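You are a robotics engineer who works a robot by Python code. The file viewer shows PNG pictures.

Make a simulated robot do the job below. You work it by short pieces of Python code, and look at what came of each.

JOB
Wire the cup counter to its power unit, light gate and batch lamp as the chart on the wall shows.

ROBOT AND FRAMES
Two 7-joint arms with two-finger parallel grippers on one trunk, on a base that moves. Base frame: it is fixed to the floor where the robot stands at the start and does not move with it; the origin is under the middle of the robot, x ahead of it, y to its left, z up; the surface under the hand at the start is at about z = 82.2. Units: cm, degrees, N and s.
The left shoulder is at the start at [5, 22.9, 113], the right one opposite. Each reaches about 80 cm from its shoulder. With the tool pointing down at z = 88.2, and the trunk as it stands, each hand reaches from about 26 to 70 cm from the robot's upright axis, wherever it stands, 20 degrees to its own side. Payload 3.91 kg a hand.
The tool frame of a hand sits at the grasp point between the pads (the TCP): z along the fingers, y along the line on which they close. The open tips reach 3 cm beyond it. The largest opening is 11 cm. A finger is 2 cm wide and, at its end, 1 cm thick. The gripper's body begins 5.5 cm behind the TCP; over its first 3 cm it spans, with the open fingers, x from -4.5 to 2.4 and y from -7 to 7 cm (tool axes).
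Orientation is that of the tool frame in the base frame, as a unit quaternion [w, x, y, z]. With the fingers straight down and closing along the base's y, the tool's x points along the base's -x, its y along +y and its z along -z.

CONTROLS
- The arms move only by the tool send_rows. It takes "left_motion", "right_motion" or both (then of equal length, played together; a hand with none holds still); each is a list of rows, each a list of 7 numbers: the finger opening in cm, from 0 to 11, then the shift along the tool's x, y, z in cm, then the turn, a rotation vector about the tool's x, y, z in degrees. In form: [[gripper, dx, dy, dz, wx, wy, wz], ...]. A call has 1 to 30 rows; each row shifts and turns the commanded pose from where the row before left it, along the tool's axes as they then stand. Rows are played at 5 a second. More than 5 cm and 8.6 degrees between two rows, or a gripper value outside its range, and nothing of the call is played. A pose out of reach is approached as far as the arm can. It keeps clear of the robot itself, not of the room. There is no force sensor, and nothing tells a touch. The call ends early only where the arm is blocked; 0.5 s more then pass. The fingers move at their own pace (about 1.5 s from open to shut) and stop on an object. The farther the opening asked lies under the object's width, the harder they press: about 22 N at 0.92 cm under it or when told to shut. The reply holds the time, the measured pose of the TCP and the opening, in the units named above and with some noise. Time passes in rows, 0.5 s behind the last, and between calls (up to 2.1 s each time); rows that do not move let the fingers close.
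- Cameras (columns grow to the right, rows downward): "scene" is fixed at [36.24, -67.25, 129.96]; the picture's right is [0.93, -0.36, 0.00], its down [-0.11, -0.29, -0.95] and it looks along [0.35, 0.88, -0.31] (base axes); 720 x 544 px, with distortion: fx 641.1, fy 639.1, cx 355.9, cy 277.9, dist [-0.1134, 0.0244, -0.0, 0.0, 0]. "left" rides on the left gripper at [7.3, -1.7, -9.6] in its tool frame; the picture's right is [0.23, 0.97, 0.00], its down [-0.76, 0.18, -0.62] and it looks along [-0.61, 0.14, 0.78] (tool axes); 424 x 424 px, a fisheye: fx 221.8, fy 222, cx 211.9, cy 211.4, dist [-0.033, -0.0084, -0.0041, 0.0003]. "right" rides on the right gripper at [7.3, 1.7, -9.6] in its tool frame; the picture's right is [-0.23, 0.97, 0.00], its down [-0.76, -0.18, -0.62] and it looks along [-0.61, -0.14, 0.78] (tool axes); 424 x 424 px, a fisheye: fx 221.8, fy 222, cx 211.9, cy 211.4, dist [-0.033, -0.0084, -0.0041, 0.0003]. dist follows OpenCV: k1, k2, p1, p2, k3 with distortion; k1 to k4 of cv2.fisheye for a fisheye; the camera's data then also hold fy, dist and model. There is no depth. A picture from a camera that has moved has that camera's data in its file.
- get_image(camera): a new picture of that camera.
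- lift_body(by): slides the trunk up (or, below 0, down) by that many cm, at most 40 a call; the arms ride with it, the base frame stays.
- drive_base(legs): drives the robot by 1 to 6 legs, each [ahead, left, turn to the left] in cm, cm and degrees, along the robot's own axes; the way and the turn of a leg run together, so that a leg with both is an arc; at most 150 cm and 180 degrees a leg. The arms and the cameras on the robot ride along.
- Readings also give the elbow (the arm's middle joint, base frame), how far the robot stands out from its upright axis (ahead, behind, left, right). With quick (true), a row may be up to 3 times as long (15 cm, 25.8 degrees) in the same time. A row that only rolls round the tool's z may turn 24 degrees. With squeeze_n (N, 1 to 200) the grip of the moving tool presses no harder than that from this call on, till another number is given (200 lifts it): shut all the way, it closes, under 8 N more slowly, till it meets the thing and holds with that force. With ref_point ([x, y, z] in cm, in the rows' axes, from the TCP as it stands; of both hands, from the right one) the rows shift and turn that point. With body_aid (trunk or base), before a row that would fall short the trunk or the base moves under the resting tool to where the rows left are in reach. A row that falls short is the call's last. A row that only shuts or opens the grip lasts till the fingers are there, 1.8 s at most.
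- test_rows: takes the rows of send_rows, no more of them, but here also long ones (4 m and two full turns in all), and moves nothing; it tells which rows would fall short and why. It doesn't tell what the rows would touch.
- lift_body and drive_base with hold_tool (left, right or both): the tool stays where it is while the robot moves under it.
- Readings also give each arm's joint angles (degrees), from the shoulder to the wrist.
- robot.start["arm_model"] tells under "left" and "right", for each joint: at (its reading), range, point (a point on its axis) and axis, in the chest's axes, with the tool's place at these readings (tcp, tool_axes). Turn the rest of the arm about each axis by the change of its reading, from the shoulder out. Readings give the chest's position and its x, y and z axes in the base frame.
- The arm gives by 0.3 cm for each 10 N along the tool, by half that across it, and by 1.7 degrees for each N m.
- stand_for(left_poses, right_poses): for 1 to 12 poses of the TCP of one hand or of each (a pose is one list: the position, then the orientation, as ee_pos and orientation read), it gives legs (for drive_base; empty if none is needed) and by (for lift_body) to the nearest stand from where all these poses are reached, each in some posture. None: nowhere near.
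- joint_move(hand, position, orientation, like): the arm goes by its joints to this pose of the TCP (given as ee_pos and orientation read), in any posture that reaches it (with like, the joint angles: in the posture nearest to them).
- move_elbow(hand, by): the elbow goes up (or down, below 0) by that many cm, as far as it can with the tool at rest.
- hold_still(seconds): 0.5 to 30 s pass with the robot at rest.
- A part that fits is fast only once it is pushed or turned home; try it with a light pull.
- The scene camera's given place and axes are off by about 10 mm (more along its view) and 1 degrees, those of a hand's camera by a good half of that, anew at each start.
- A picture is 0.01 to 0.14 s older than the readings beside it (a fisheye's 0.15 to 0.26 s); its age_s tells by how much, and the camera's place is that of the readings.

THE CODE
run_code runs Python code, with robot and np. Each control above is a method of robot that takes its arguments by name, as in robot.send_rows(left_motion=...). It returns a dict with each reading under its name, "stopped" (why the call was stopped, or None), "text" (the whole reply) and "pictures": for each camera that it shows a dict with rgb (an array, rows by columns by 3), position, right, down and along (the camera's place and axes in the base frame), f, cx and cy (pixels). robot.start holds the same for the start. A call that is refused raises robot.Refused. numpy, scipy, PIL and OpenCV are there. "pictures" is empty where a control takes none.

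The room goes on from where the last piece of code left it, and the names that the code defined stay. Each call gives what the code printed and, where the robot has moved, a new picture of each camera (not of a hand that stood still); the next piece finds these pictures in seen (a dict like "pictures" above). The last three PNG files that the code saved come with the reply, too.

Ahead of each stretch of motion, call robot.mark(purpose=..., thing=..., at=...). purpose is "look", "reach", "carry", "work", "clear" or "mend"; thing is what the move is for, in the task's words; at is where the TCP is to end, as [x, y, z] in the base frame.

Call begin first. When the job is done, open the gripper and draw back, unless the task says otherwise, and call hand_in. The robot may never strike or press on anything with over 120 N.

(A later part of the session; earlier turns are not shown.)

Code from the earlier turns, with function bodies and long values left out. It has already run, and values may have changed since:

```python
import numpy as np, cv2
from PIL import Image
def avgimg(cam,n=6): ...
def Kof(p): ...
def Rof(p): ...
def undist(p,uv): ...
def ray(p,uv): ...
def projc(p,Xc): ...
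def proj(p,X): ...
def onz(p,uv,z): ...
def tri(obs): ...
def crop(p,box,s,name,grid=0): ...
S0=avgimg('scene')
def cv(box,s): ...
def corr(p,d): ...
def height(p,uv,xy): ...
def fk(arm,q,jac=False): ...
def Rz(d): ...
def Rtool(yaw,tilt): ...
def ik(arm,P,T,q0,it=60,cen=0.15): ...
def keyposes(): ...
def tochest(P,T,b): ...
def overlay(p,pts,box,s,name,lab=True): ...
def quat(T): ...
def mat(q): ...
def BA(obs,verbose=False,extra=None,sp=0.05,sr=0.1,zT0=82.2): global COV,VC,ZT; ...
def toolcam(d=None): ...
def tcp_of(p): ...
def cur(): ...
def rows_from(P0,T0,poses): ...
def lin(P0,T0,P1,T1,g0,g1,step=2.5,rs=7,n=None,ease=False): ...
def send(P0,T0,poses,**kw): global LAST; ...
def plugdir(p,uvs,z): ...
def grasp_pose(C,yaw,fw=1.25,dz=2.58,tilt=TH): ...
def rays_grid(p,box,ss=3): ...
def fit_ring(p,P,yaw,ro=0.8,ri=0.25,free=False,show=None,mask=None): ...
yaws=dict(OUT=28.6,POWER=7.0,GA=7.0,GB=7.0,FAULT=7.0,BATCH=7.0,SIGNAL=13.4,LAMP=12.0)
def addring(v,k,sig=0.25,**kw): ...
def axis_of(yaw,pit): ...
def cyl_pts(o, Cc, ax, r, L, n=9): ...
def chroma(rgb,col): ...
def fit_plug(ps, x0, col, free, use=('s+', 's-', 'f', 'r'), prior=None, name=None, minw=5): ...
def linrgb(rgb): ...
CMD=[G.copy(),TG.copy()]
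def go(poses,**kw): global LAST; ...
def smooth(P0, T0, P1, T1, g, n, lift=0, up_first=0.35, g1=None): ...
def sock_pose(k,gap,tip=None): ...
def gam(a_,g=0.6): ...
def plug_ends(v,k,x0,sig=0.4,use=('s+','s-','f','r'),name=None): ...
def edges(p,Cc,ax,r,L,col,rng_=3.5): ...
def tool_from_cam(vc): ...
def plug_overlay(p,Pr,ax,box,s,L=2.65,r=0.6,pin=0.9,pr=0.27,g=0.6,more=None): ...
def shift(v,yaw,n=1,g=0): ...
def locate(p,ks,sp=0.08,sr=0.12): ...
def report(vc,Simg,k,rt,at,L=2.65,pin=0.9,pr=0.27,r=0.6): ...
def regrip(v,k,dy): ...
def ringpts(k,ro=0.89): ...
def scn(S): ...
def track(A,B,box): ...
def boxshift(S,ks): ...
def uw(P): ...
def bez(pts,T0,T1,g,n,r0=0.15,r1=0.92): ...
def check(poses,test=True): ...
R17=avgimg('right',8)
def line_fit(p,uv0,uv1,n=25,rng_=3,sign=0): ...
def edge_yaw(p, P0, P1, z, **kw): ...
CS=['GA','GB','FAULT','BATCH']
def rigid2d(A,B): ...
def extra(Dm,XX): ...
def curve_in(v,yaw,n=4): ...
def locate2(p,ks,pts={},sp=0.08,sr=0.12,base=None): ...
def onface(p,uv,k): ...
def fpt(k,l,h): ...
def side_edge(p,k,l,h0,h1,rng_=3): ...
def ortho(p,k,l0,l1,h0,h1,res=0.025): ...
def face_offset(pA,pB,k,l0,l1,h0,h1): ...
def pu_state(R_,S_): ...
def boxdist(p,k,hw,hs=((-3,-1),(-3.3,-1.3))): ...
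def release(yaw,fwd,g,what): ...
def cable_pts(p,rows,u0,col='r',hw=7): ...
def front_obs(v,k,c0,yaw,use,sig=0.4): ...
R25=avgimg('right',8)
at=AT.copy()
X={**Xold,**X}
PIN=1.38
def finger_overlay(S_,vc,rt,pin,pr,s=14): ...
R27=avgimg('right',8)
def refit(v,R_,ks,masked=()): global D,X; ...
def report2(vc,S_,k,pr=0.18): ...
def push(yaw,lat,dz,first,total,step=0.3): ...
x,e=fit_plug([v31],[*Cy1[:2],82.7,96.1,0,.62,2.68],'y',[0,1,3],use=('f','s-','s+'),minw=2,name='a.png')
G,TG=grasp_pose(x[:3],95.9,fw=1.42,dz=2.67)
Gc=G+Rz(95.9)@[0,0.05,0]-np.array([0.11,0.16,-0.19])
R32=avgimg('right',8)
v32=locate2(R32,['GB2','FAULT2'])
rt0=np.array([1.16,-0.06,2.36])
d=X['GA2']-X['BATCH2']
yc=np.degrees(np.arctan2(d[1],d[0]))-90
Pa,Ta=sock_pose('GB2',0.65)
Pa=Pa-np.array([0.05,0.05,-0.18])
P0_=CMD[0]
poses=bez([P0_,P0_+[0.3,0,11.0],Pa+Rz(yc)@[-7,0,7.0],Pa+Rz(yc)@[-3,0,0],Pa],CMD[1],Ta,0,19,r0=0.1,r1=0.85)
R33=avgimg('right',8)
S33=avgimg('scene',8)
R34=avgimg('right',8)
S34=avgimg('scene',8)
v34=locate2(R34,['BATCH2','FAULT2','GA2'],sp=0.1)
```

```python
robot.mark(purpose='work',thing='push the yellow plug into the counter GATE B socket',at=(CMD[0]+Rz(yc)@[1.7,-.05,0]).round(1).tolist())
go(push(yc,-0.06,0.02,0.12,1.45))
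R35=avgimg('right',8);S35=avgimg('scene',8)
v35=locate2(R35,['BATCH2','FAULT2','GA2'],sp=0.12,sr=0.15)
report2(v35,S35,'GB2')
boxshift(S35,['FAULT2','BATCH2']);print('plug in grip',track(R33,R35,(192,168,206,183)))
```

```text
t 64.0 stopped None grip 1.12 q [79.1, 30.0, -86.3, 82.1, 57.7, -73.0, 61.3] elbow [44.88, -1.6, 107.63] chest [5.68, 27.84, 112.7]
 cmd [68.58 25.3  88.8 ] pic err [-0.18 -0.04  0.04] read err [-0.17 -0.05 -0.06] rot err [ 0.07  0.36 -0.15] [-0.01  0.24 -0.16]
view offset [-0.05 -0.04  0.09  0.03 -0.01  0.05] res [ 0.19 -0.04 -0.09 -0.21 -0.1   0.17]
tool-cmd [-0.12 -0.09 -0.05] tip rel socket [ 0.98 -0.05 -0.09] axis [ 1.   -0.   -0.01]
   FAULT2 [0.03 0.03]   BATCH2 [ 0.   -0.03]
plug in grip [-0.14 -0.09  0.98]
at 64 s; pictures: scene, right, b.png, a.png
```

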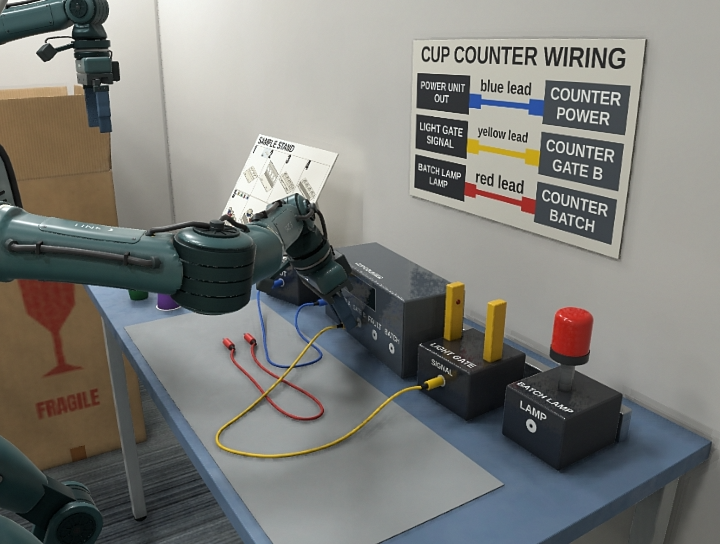

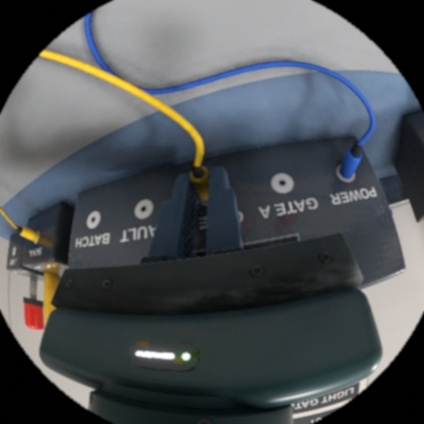

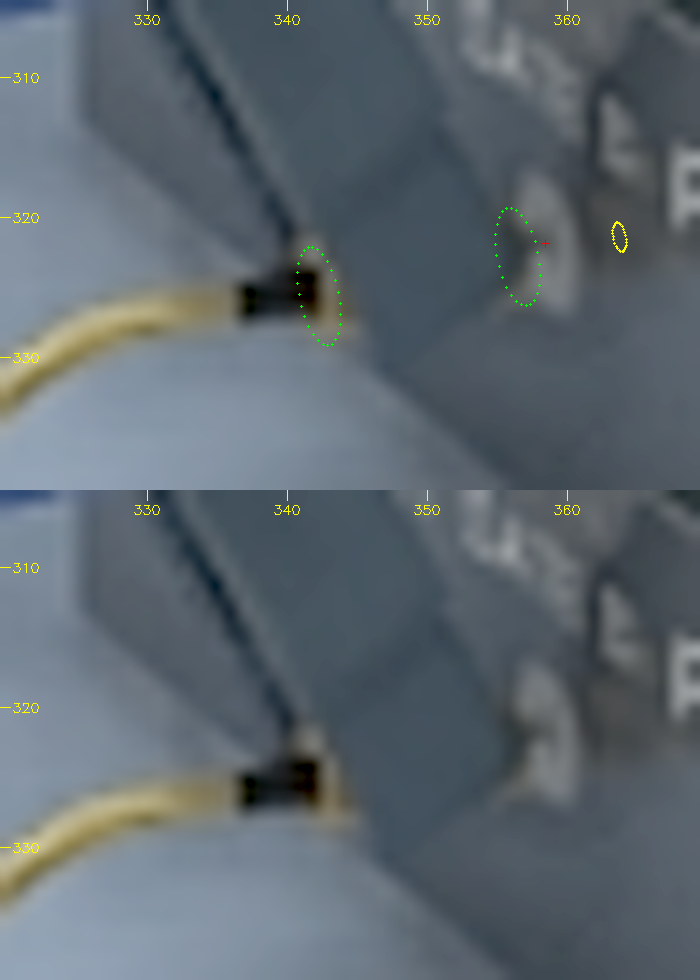

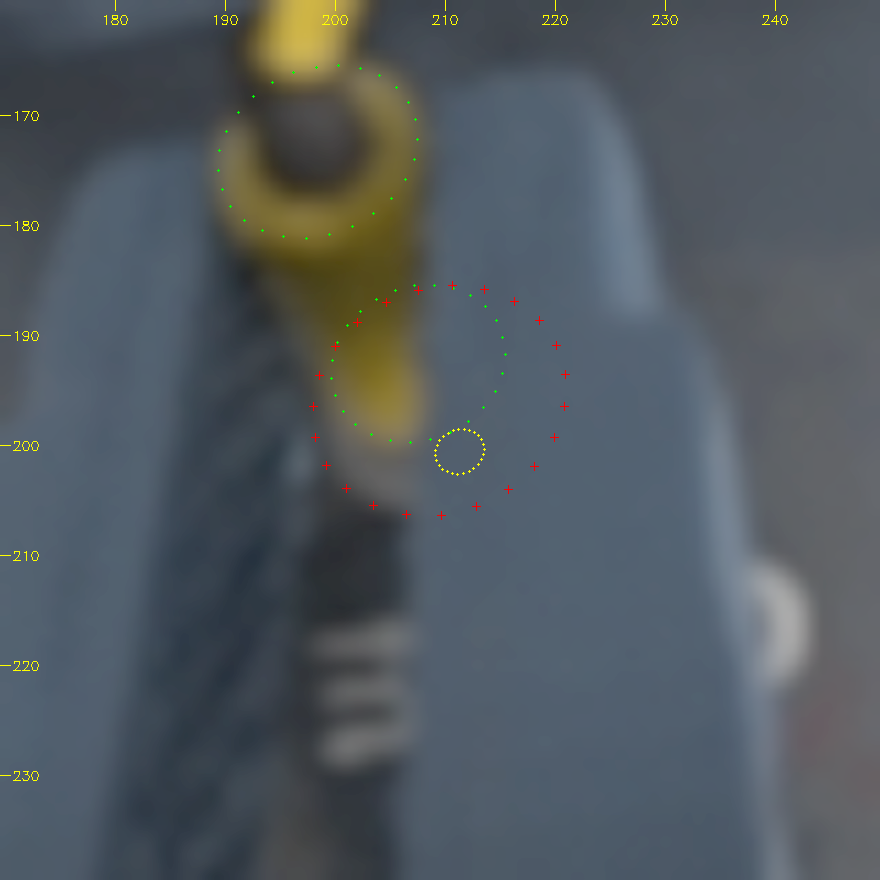

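```python
go(shift([0.95,0,0],yc,3))
R36=avgimg('right',8);S36=avgimg('scene',8)
v36=locate2(R36,['BATCH2','FAULT2','GA2'],sp=0.12,sr=0.15)
report2(v36,S36,'GB2')
boxshift(S36,['FAULT2','BATCH2']);print('plug in grip',track(R33,R36,(192,168,206,183)))
```

```text
t 64.8 stopped None grip 1.12 q [79.2, 29.0, -86.0, 79.7, 58.5, -72.8, 59.7] elbow [44.88, -1.14, 107.72] chest [5.58, 27.87, 112.82]
 cmd [69.53 25.41 88.8 ] pic err [-0.61 -0.05 -0.03] read err [-0.57 -0.01 -0.02] rot err [-0.03  0.87 -0.24] [-0.04  0.71 -0.16]
view offset [-0.06  0.06  0.13 -0.02  0.02  0.01] res [ 0.44  0.06 -0.29 -0.14 -0.1   0.14]
tool-cmd [-0.47 -0.11 -0.03] tip rel socket [ 1.56 -0.05 -0.1 ] axis [ 1.   -0.   -0.01]
   FAULT2 [0.04 0.04]   BATCH2 [-0.01 -0.02]
plug in grip [-0.01 -0.01  1.08]
at 65 s; pictures: scene, right, b.png, a.png
```

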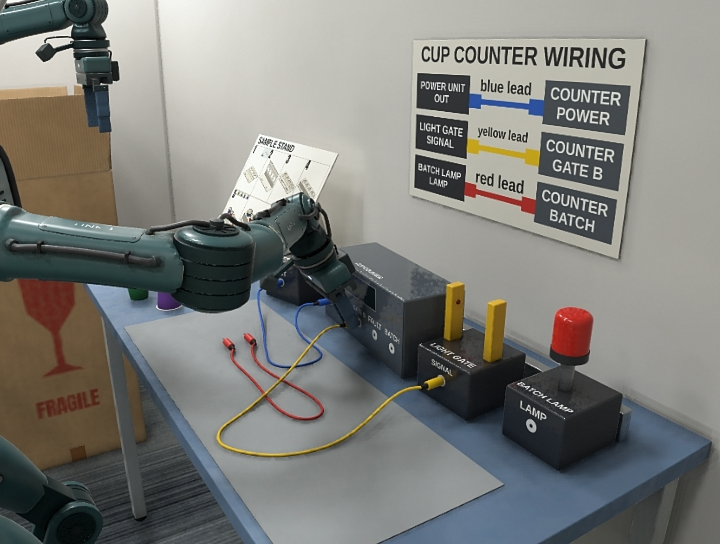

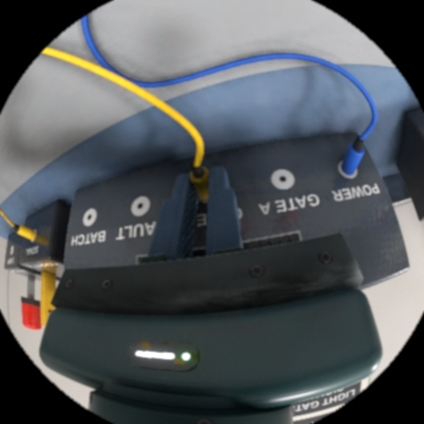

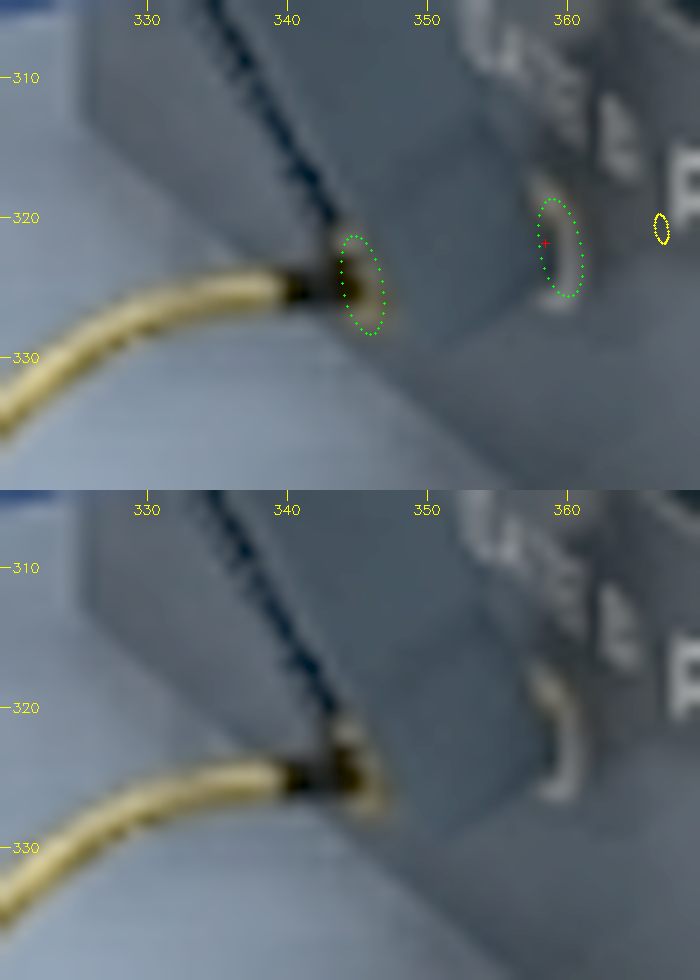

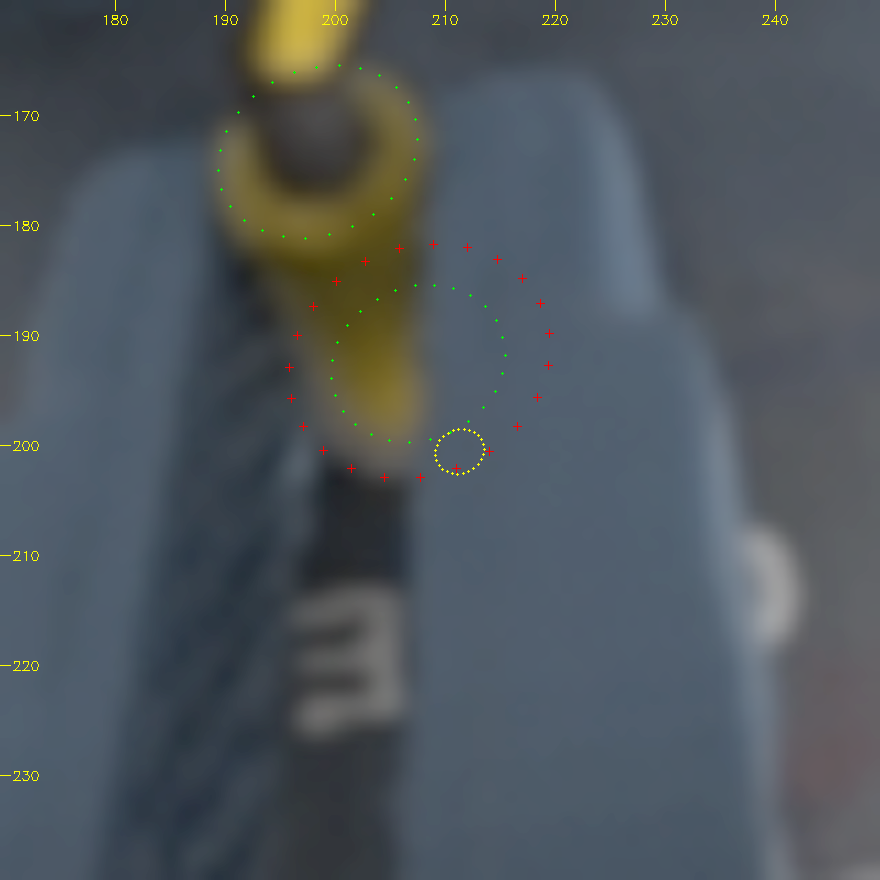

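```python
robot.mark(purpose='work',thing='light pull on the yellow plug in GATE B',at=(CMD[0]+Rz(yc)@[-.75,0,0]).round(1).tolist())
go(shift([-0.75,0,0],yc,3))
R37=avgimg('right',8);S37=avgimg('scene',8)
v37=locate2(R37,['BATCH2','FAULT2','GA2'],sp=0.12,sr=0.15)
report2(v37,S37,'GB2')
print('plug in grip',track(R33,R37,(192,168,206,183)),'label',track(R36,R37,(194,208,206,228)))
print('r2',track(S0,S37,(241,330,256,344)),'r1',track(S0,S37,(220,335,235,350)))
crop(S37,(200,280,380,440),6,'a.png',10);
```

```text
t 65.6 stopped None grip 1.12 q [78.9, 29.7, -86.0, 81.1, 57.5, -72.6, 60.5] elbow [45.05, -1.29, 107.64] chest [5.88, 27.81, 112.69]
 cmd [68.78 25.32 88.8 ] pic err [ 0.2  0.  -0. ] read err [ 0.15  0.06 -0.06] rot err [0.19 0.16 0.  ] [ 0.11  0.02 -0.14]
view offset [-0.06 -0.02  0.06  0.01 -0.01 -0.  ] res [ 0.13  0.15 -0.07 -0.23 -0.09  0.07]
tool-cmd [ 0.24 -0.05 -0.06] tip rel socket [ 1.56 -0.04 -0.08] axis [ 1. -0. -0.]
plug in grip [ 0.27 -0.12  1.04] label [0.22 0.12 1.01]
r2 [-0.2   0.01  0.98] r1 [ 0.03 -0.02  0.95]
at 66 s; pictures: scene, b.png, a.png
```

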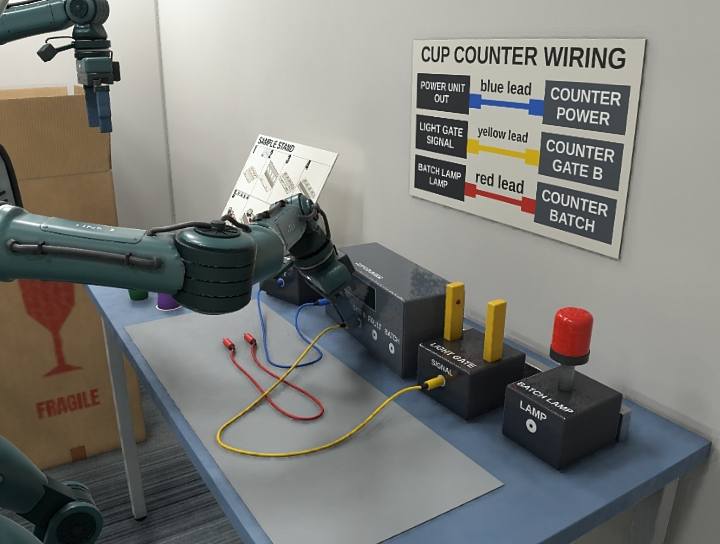

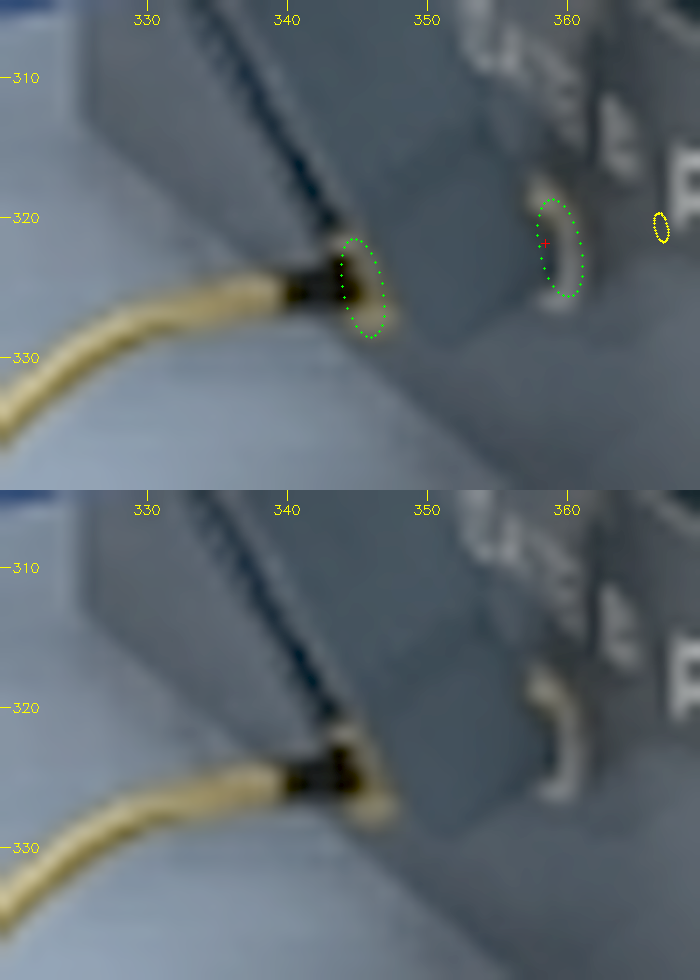

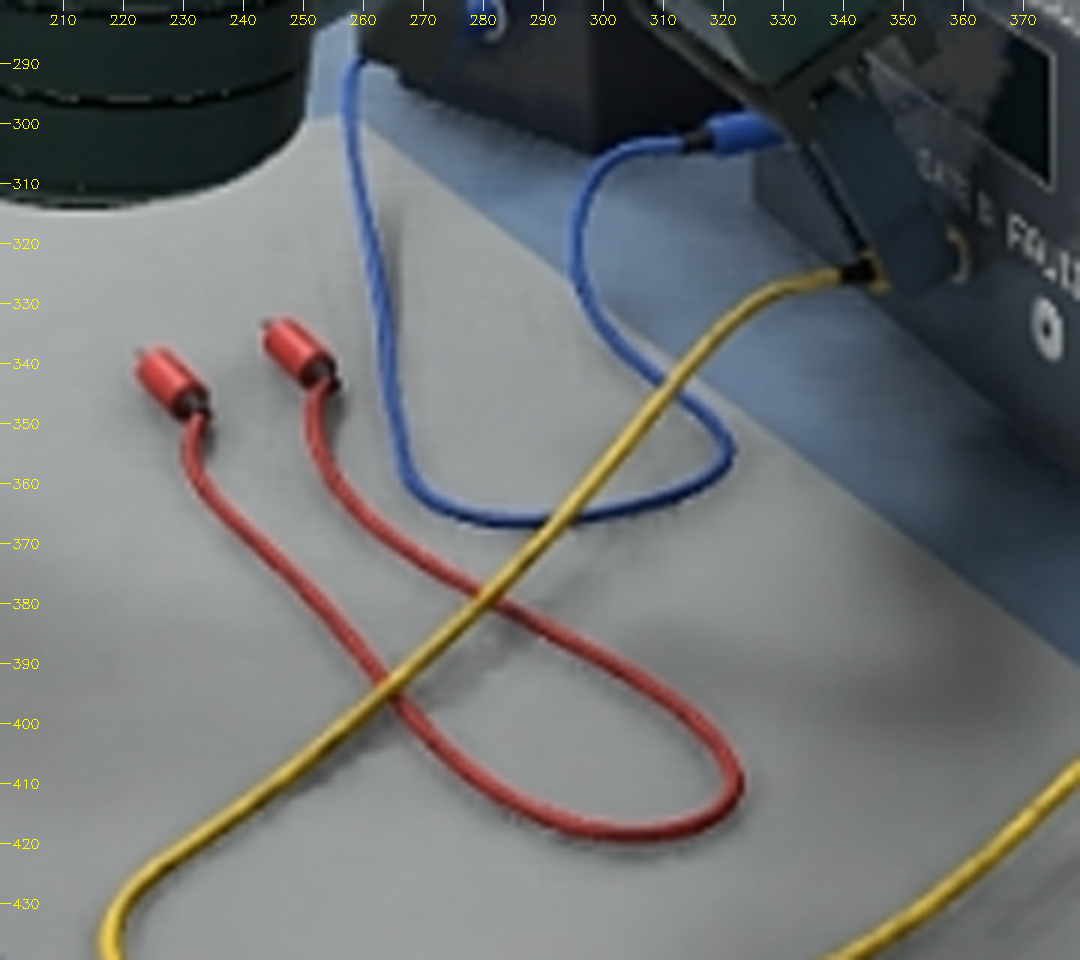

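```python
Cr2=(X['r2r']+X['r2f'])/2;d=X['r2f']-X['r2r'];yr2=np.degrees(np.arctan2(d[1],d[0]));print(Cr2,yr2)
print([onz(VC['S'],q,82.3).round(1).tolist() for q in [(263,330),(264,340),(265.5,350),(268,360)]])
G,TG=grasp_pose(Cr2,yr2,fw=1.4,dz=2.67);G=G-[0.05,0.1,-0.13]
pre=G-TG[:,2]*2.6
poses1,up=release(yc,0.13,2.3,'yellow plug in GATE B')
poses2=bez([up,up-CMD[1][:,2]*4.5,pre+[1.5,-1.5,4.5],pre],CMD[1],TG,2.1,15,r0=0.03,r1=0.98)
check(poses1+poses2)
go(poses1)
robot.mark(purpose='reach',thing='red lead plug',at=G.round(1).tolist())
go(poses2)
R38=avgimg('right',8);S38=avgimg('scene',8)
v38=locate2(R38,['GA2'])
x,e=fit_plug([v38],[*Cr2[:2],82.7,yr2,0,.6,2.68],'r',[0,1,3],minw=2);print(x,e,tool_from_cam(v38)[0]-CMD[0])
Image.fromarray(gam(crop(R38,(140,100,290,230),7,None,10),.8)).save('a.png')
```

```text
[54.16 32.35 82.69] 102.91572268642132
[[57.3, 36.3, 82.3], [56.5, 32.1, 82.3], [55.9, 28.2, 82.3], [55.5, 24.5, 82.3]]
max step 1.8 max turn 7.6 n 19
low corner [[69.4, 25.4, 85.7], [69.4, 25.4, 85.7], [69.4, 25.4, 85.7], [68.6, 25.3, 87.3], [68.1, 25.3, 88.0], [67.4, 25.4, 88.6], [66.5, 25.6, 89.0], [65.5, 25.9, 89.3], [64.4, 26.2, 89.4], [63.3, 26.6, 89.4], [62.1, 27.0, 89.3], [60.9, 27.4, 89.0], [59.7, 27.9, 88.7], [58.5, 28.3, 88.2], [57.4, 28.7, 87.7], [56.5, 29.1, 87.1], [55.7, 29.5, 86.3], [55.0, 29.9, 85.5], [54.6, 30.2, 84.7]]
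every row is in reach
t 66.8 stopped None grip 2.36 q [80.0, 31.0, -85.1, 84.2, 58.0, -74.7, 61.5] elbow [44.98, -1.96, 108.21] chest [5.85, 27.8, 112.7]
 cmd [68.1  25.24 90.41] pic err [-0.09 -0.14 -0.18] read err [-0.06 -0.1  -0.07] rot err [ 0.24 -0.03 -0.12] [ 0.27 -0.22 -0.22]
t 70.3 stopped None grip 2.14 q [74.5, 37.6, -83.5, 94.1, 94.0, -65.8, -39.1] elbow [42.83, -5.3, 106.22] chest [5.83, 27.85, 112.76]
 cmd [54.68 29.73 87.81] pic err [-0.15  0.19  0.04] read err [-0.2   0.16 -0.06] rot err [ 0.16 -0.38 -0.15] [ 0.2  -0.37 -0.15]
view offset [-0.07 -0.16 -0.08  0.08 -0.09  0.11] res [-0.36 -0.44]
[ 54.11  32.36  82.7  102.93   0.     0.6    2.68] 0.3833952290316751 [-0.07  0.05 -0.1 ]
at 70 s; pictures: scene, right, a.png
```

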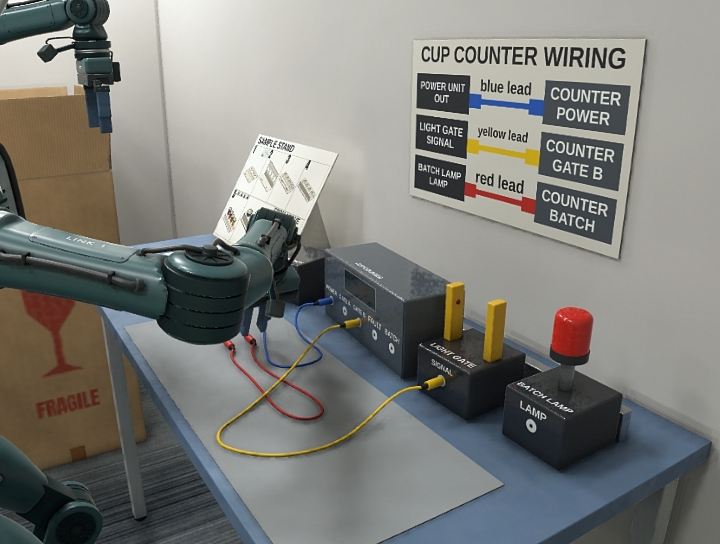

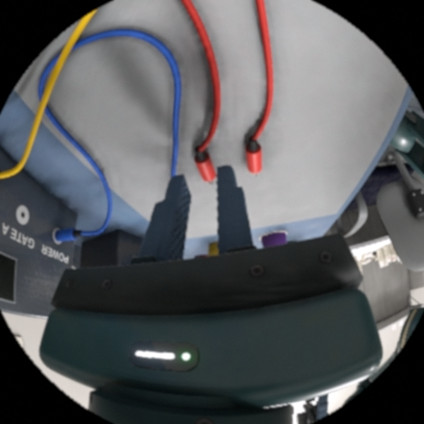

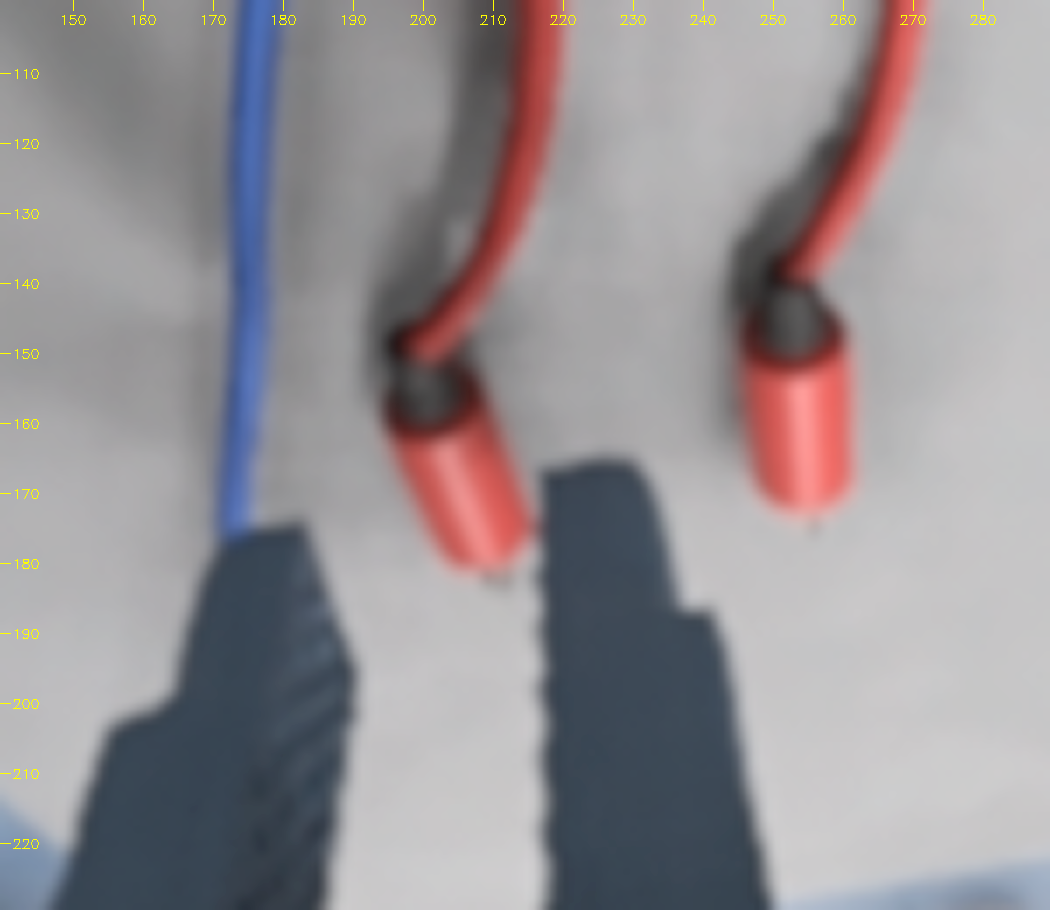

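```python
pts=[(175.3,130),(175,145),(174.2,160),(173,172)]
for z in (82.3,82.7): print([(Rz(yr2).T@(onz(v38,q,z)-x[:3]))[:2].round(2).tolist() for q in pts])
for z in (82.3,82.7): print([(Rz(yr2).T@(onz(VC['S'],q,z)-x[:3]))[:2].round(2).tolist() for q in [(265.3,350),(264.6,345),(264,340),(263.5,335)]])
G,TG=grasp_pose(x[:3],102.9,fw=1.42,dz=2.67);Gc=G+Rz(102.9)@[0,0.07,0]-np.array([-0.07,0.05,-0.12])
go(lin(CMD[0],CMD[1],Gc,TG,1.7,1.7,n=4,ease=True))
R39=avgimg('right',8)
v39=locate2(R39,['GA2']);P,T=tool_from_cam(v39)
x2,e=fit_plug([v39],[*x[:2],82.7,yr2,0,.6,2.68],'r',[0,1],use=('f','r','s+'),minw=2);print(P,x2,Rz(102.9).T@(x2[:3]-P))
Image.fromarray(gam(crop(R39,(150,130,270,220),9,None,10),.8)).save('a.png')
```

```text
[[-4.18, -1.0], [-2.75, -1.53], [-1.11, -2.19], [0.4, -2.85]]
[[-4.54, -0.87], [-3.16, -1.38], [-1.58, -2.01], [-0.13, -2.65]]
[[-4.42, -0.79], [-2.61, -1.52], [-0.75, -2.29], [1.17, -3.11]]
[[-5.16, -0.46], [-3.37, -1.18], [-1.52, -1.95], [0.38, -2.75]]
t 71.4 stopped None grip 1.72 q [72.2, 35.2, -84.4, 91.9, 91.8, -63.6, -39.3] elbow [42.96, -4.65, 105.21] chest [5.83, 27.84, 112.79]
 cmd [54.43 30.91 85.49] pic err [ 0.07  0.08 -0.24] read err [ 0.    0.08 -0.12] rot err [ 0.15 -0.45 -0.14] [ 0.2  -0.37 -0.13]
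view offset [-0.03  0.17 -0.07 -0.08 -0.06 -0.11] res [-0.25  0.44]
[54.56 31.   85.45] [ 54.19  32.37  82.7  102.92   0.     0.6    2.68] [ 1.42  0.06 -2.75]
at 71 s; pictures: scene, right, a.png
```

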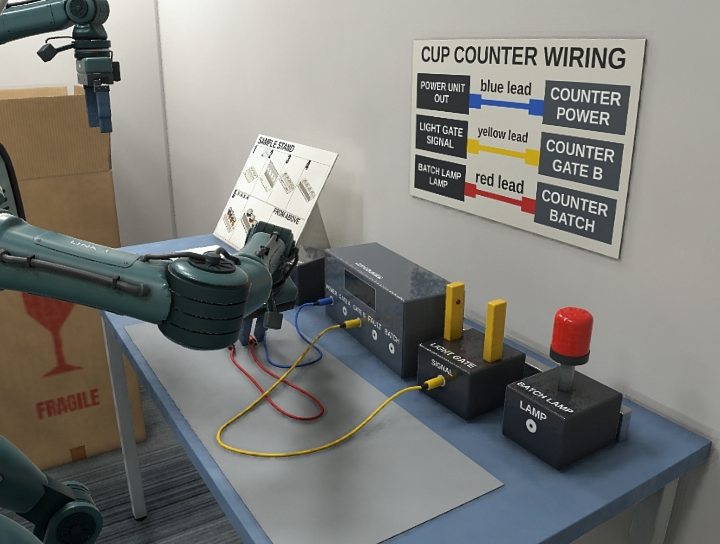

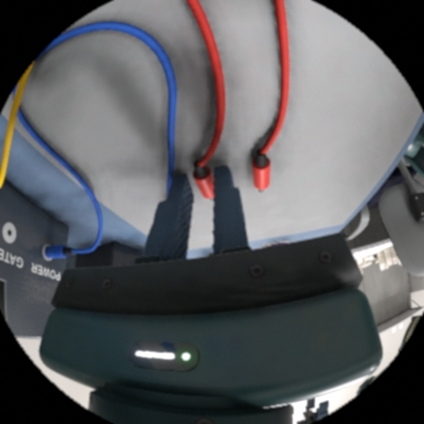

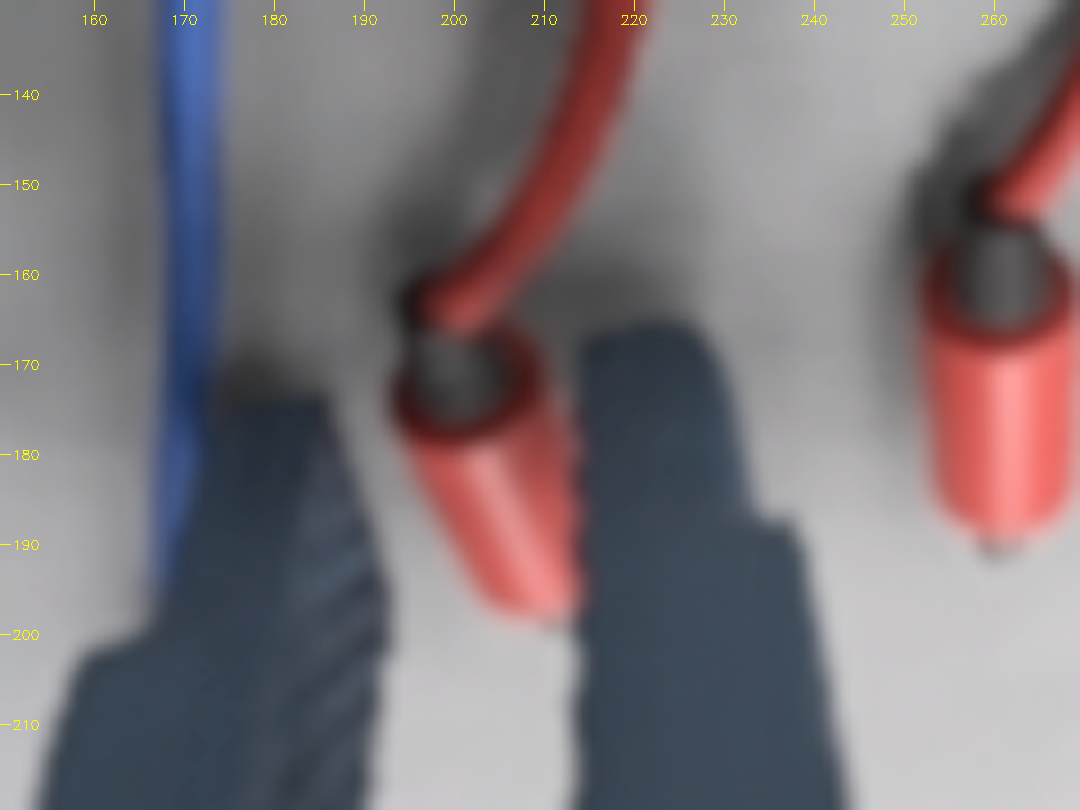

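```python
g3=CMD[0]+Rz(102.9)@[0,0.05,-0.07]
go([(1.7,g3,CMD[1]),(0,g3,CMD[1])])
R40=avgimg('right',8)
Image.fromarray(np.hstack([gam(crop(q,(175,150,235,215),7,None,10),.7) for q in (R40,R17,R25)])).save('a.png')
v40=locate2(R40,['GA2']);print(tool_from_cam(v40)[0]);print(track(R39,R40,(250,155,272,195)))
```

```text
t 72.1 stopped None grip 1.13 q [72.2, 35.2, -84.4, 91.9, 91.9, -63.7, -39.3] elbow [42.98, -4.55, 105.12] chest [5.8, 27.84, 112.8]
 cmd [54.38 30.89 85.42] pic err [ 0.05  0.07 -0.17] read err [-0.04  0.15 -0.09] rot err [ 0.15 -0.36 -0.1 ] [ 0.27 -0.28 -0.12]
view offset [ 0.02  0.07  0.01 -0.03  0.01 -0.05] res [0.07 0.19]
[54.42 31.01 85.32]
[-1.27  1.82  1.  ]
at 72 s; pictures: scene, right, a.png
```

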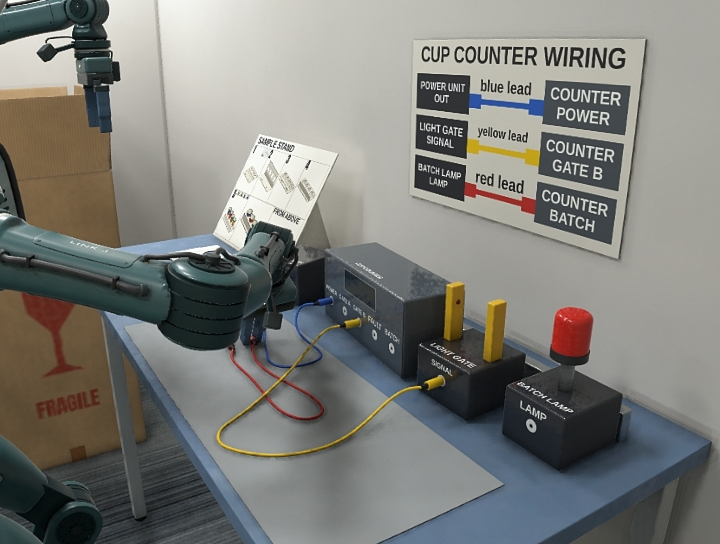

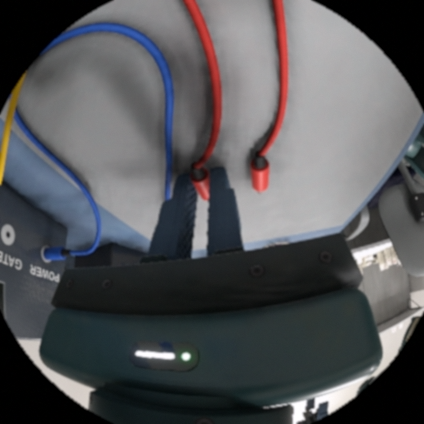

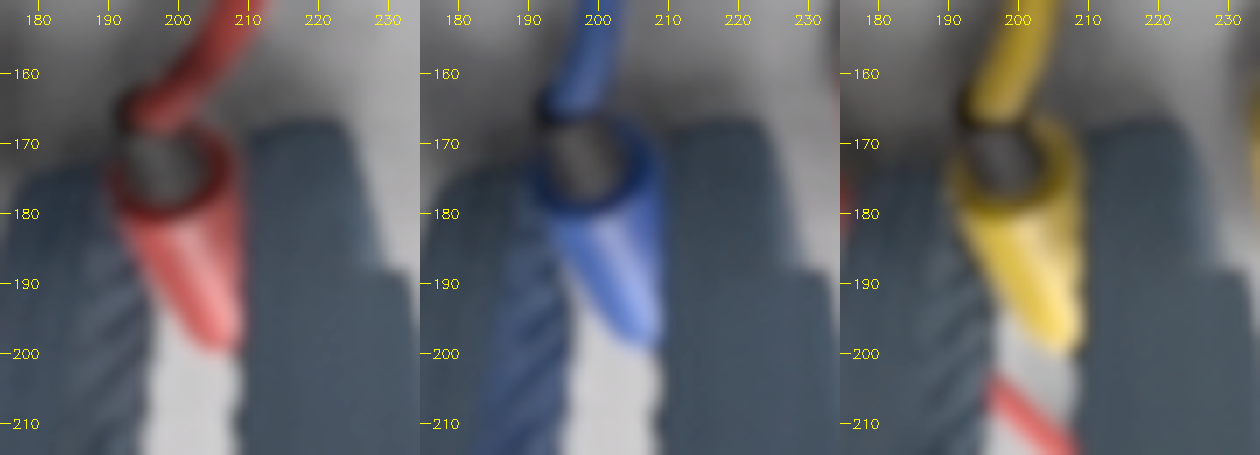

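```python
rt0=np.array([1.13,-0.055,2.36]);PIN=1.4;tip_t=rt0+at*(2.65+PIN)
Pa,Ta=sock_pose('BATCH2',0.8);Pa=Pa-np.array([0.05,-0.05,-0.1])
P0_=CMD[0]
poses=bez([P0_,P0_+[0,0,9.0],Pa+Rz(yc)@[-8,2,8.0],Pa+Rz(yc)@[-3,0,0.5],Pa],CMD[1],Ta,0,19,r0=0.08,r1=0.85)
check(poses)
robot.mark(purpose='carry',thing='red lead plug to the counter BATCH socket',at=Pa.round(1).tolist())
go(poses)
R41=avgimg('right',8);S41=avgimg('scene',8)
refit('R41',R41,['FAULT2','GA2','LAMP'])
report2(VC['R41'],S41,'BATCH2')
```

```text
max step 1.8 max turn 7.4 n 19
low corner [[54.4, 31.1, 84.1], [54.6, 30.4, 85.6], [55.0, 29.4, 87.0], [55.6, 28.2, 88.0], [56.3, 26.8, 88.9], [57.0, 25.3, 89.5], [57.9, 23.7, 89.9], [58.7, 22.1, 90.1], [59.7, 20.7, 90.1], [60.6, 19.3, 89.9], [61.6, 18.0, 89.6], [62.5, 16.9, 89.2], [63.5, 16.0, 88.7], [64.4, 15.2, 88.1], [65.3, 14.7, 87.5], [66.1, 14.3, 86.9], [66.9, 14.1, 86.4], [67.7, 14.0, 86.0], [68.3, 14.0, 85.8]]
every row is in reach
t 76.4 stopped None grip 1.11 q [76.0, 48.0, -84.0, 92.2, 58.9, -68.6, 54.0] elbow [40.8, -10.42, 107.87] chest [5.76, 27.8, 113.03]
 cmd [67.86 13.99 88.89] pic err [ 0.04  0.05 -0.22] read err [ 0.14  0.12 -0.23] rot err [ 0.25 -0.06 -0.16] [ 0.21 -0.22  0.  ]
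R41 FAULT2 [279.43 193.96] [ 0.07 -0.05  1.04] 2.5
R41 GA2 [384.69 176.03] [ 0.18 -0.04  0.95] 3.3
R41 LAMP [ 48.06 250.94] [-0.23  0.    1.17] 3.3
D [[ 0.77 -0.11 -0.07 -1.7  -1.16 -0.28]
 [-0.19  0.16 -0.61 -0.56  0.63 -0.14]
 [ 0.65 -0.1  -0.67 -0.19 -0.3  -0.47]] sd R [0.05 0.05 0.06 0.1  0.11 0.08] zT 82.29 cost 54.2
{'LAMP': array([ 0.05, -0.06]), 'GA2': array([-0.07, -0.02]), 'FAULT2': array([0.02, 0.07])}
tool-cmd [ 0.15  0.04 -0.25] tip rel socket [-0.66  0.06 -0.14] axis [ 1. -0.  0.]
at 76 s; pictures: scene, right, b.png, a.png
```

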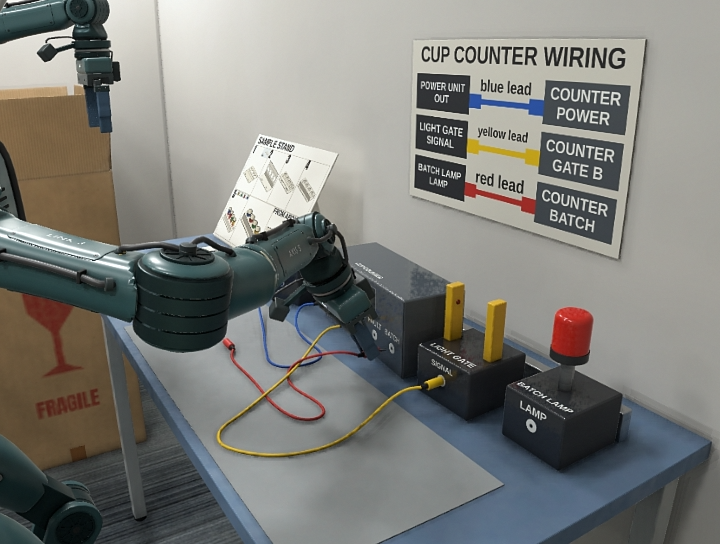

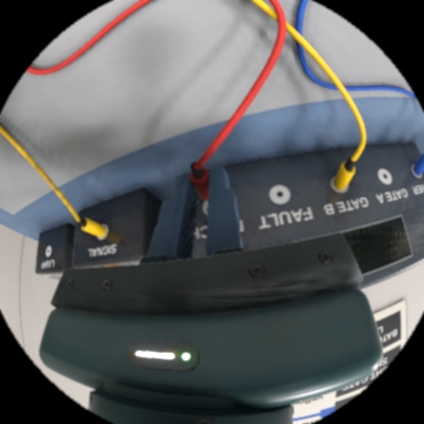

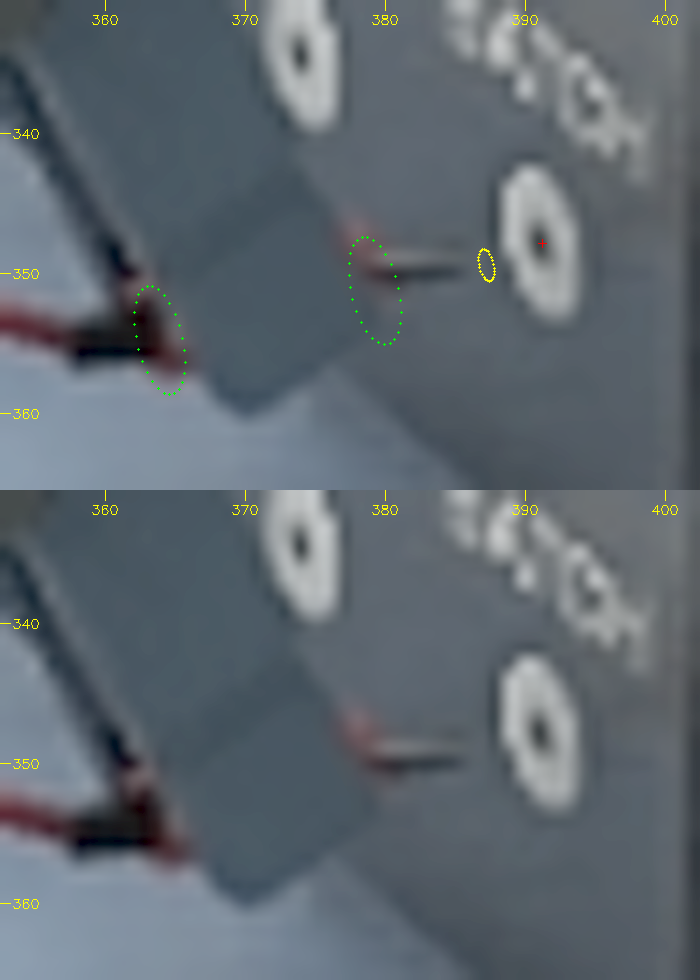

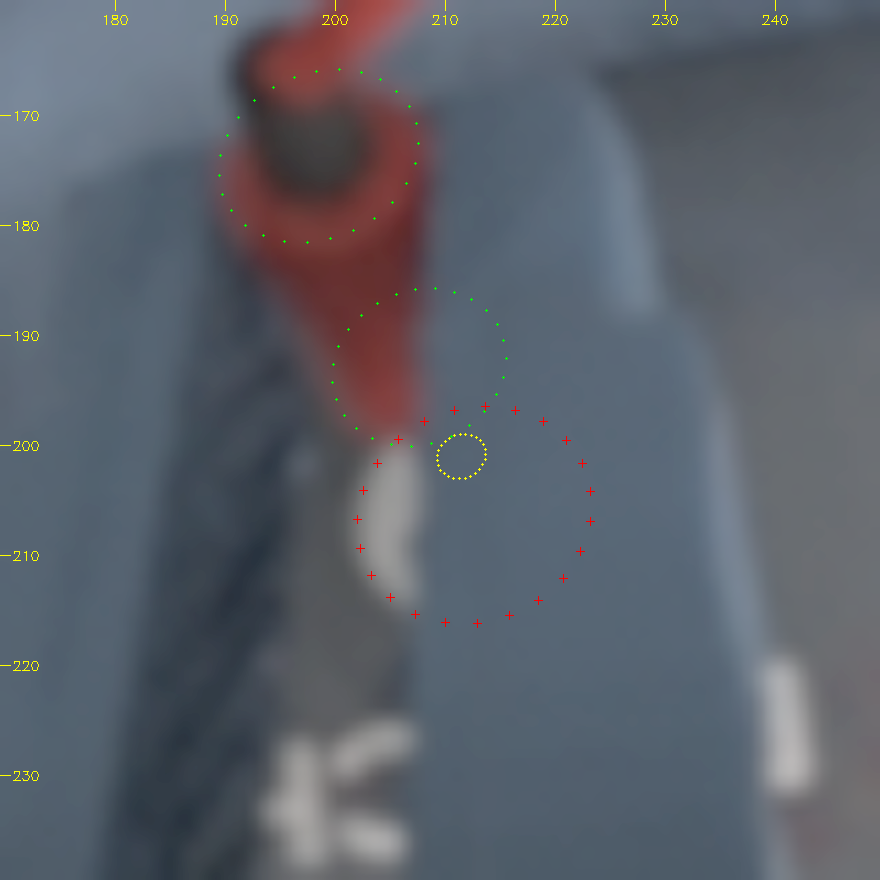

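```python
go(shift([0.5,-0.06,0.03],yc,2))
R42=avgimg('right',8);S42=avgimg('scene',8)
v42=locate2(R42,['FAULT2','GA2','LAMP'],sp=0.1)
report2(v42,S42,'BATCH2')
```

```text
t 77.1 stopped None grip 1.11 q [76.2, 47.5, -83.8, 90.8, 59.3, -68.4, 53.1] elbow [40.68, -10.17, 108.14] chest [5.77, 27.8, 113.03]
 cmd [68.36 13.99 88.92] pic err [ 0.2   0.04 -0.1 ] read err [ 0.05 -0.02 -0.24] rot err [ 0.25  0.04 -0.13] [ 0.21 -0.22  0.  ]
view offset [-0.04 -0.14 -0.1   0.07  0.   -0.04] res [-0.1   0.25  0.25 -0.49 -0.15 -0.14]
tool-cmd [ 0.04  0.03 -0.2 ] tip rel socket [-0.29  0.01 -0.07] axis [ 1. -0. -0.]
at 77 s; pictures: scene, right, b.png, a.png
```

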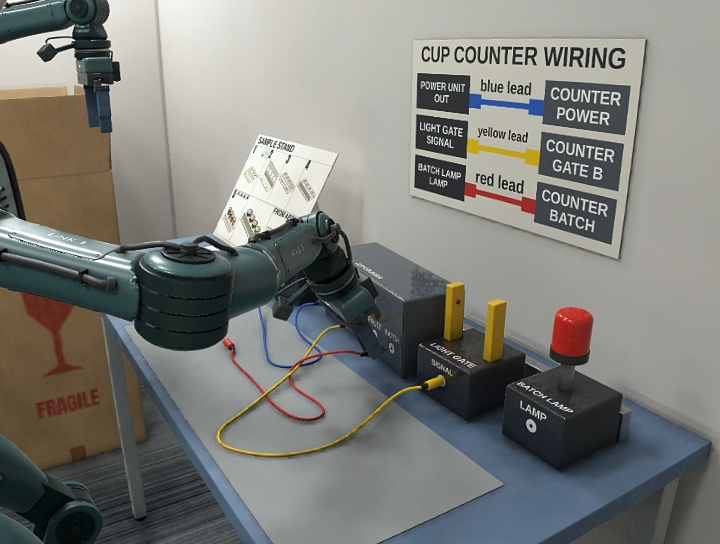

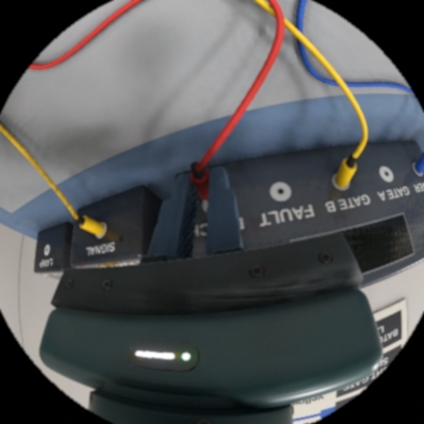

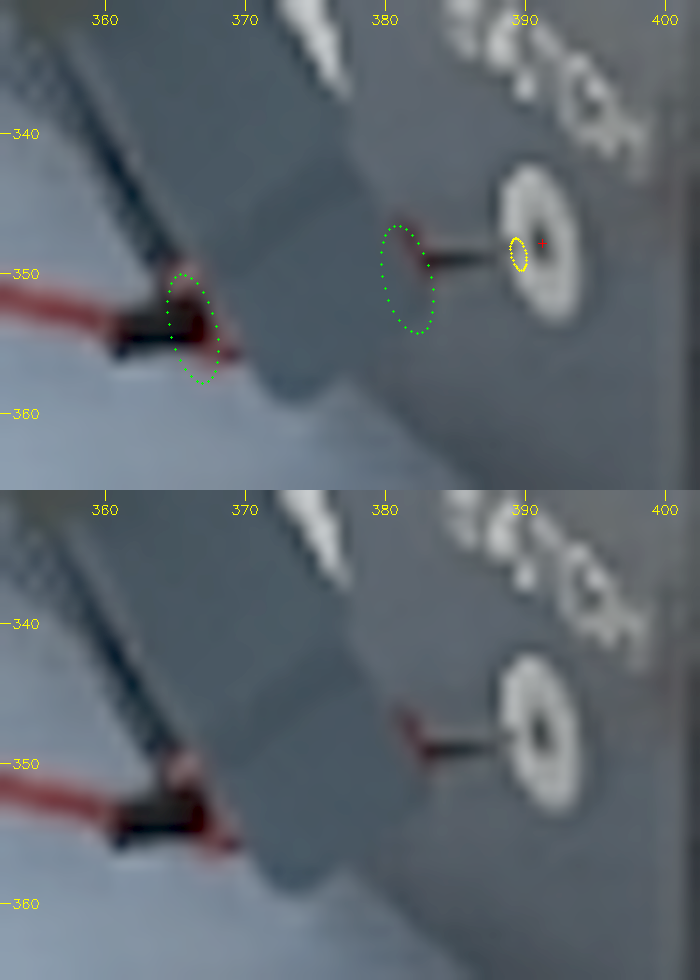

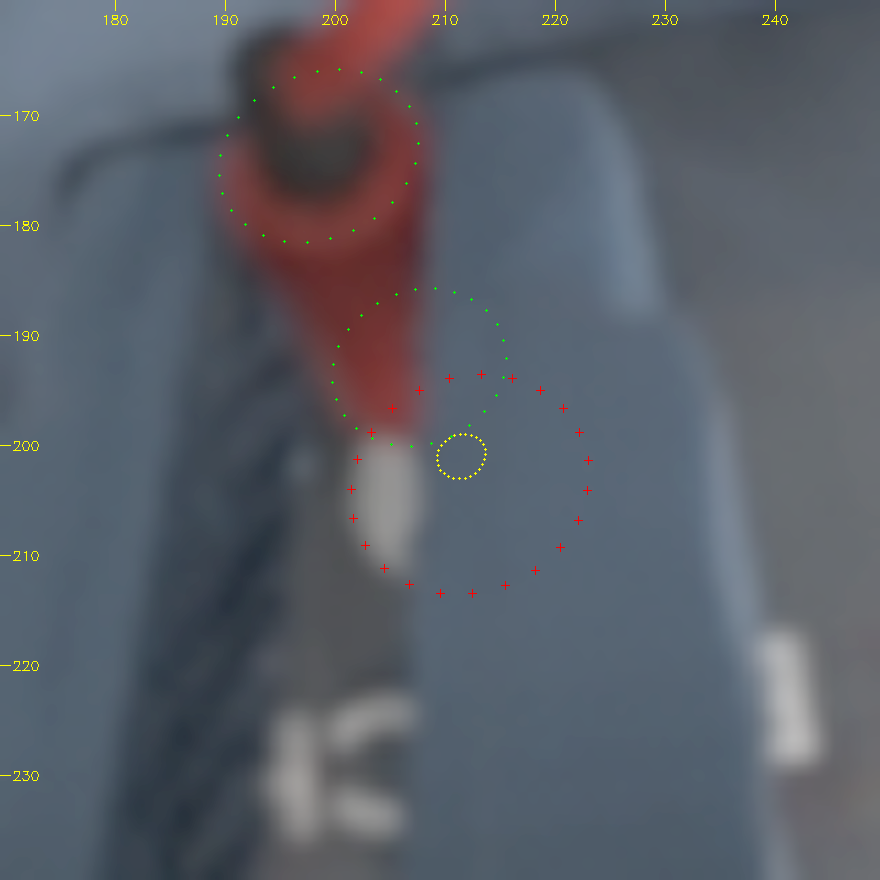

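```python
robot.mark(purpose='work',thing='push the red plug into the counter BATCH socket',at=(CMD[0]+Rz(yc)@[1.8,-.04,0]).round(1).tolist())
go(push(yc,-0.04,-0.01,0.15,1.55))
R43=avgimg('right',8);S43=avgimg('scene',8)
v43=locate2(R43,['FAULT2','GA2'],sp=0.12,sr=0.15)
report2(v43,S43,'BATCH2')
print('counter shift px',track(S42,S43,(425,280,446,300)),track(S42,S43,(365,238,385,252)),'plug in grip',track(R42,R43,(192,170,206,184)))
```

```text
t 78.6 stopped None grip 1.11 q [76.4, 45.5, -83.4, 86.8, 60.5, -68.2, 50.7] elbow [41.49, -9.27, 107.85] chest [5.69, 27.86, 113.16]
 cmd [69.91 14.12 88.91] pic err [-0.21  0.08 -0.28] read err [-0.32  0.04 -0.19] rot err [ 0.24  0.45 -0.11] [ 0.24  0.25 -0.22]
view offset [-0.08  0.07 -0.06 -0.02  0.01 -0.  ] res [-0.22  0.13  0.27 -0.09]
tool-cmd [-0.25 -0.01 -0.19] tip rel socket [ 0.96 -0.03 -0.1 ] axis [ 1.   -0.   -0.01]
counter shift px [-0.01 -0.02  1.  ] [0.01 0.   1.  ] plug in grip [ 0.09 -0.09  1.05]
at 79 s; pictures: scene, right, b.png, a.png
```

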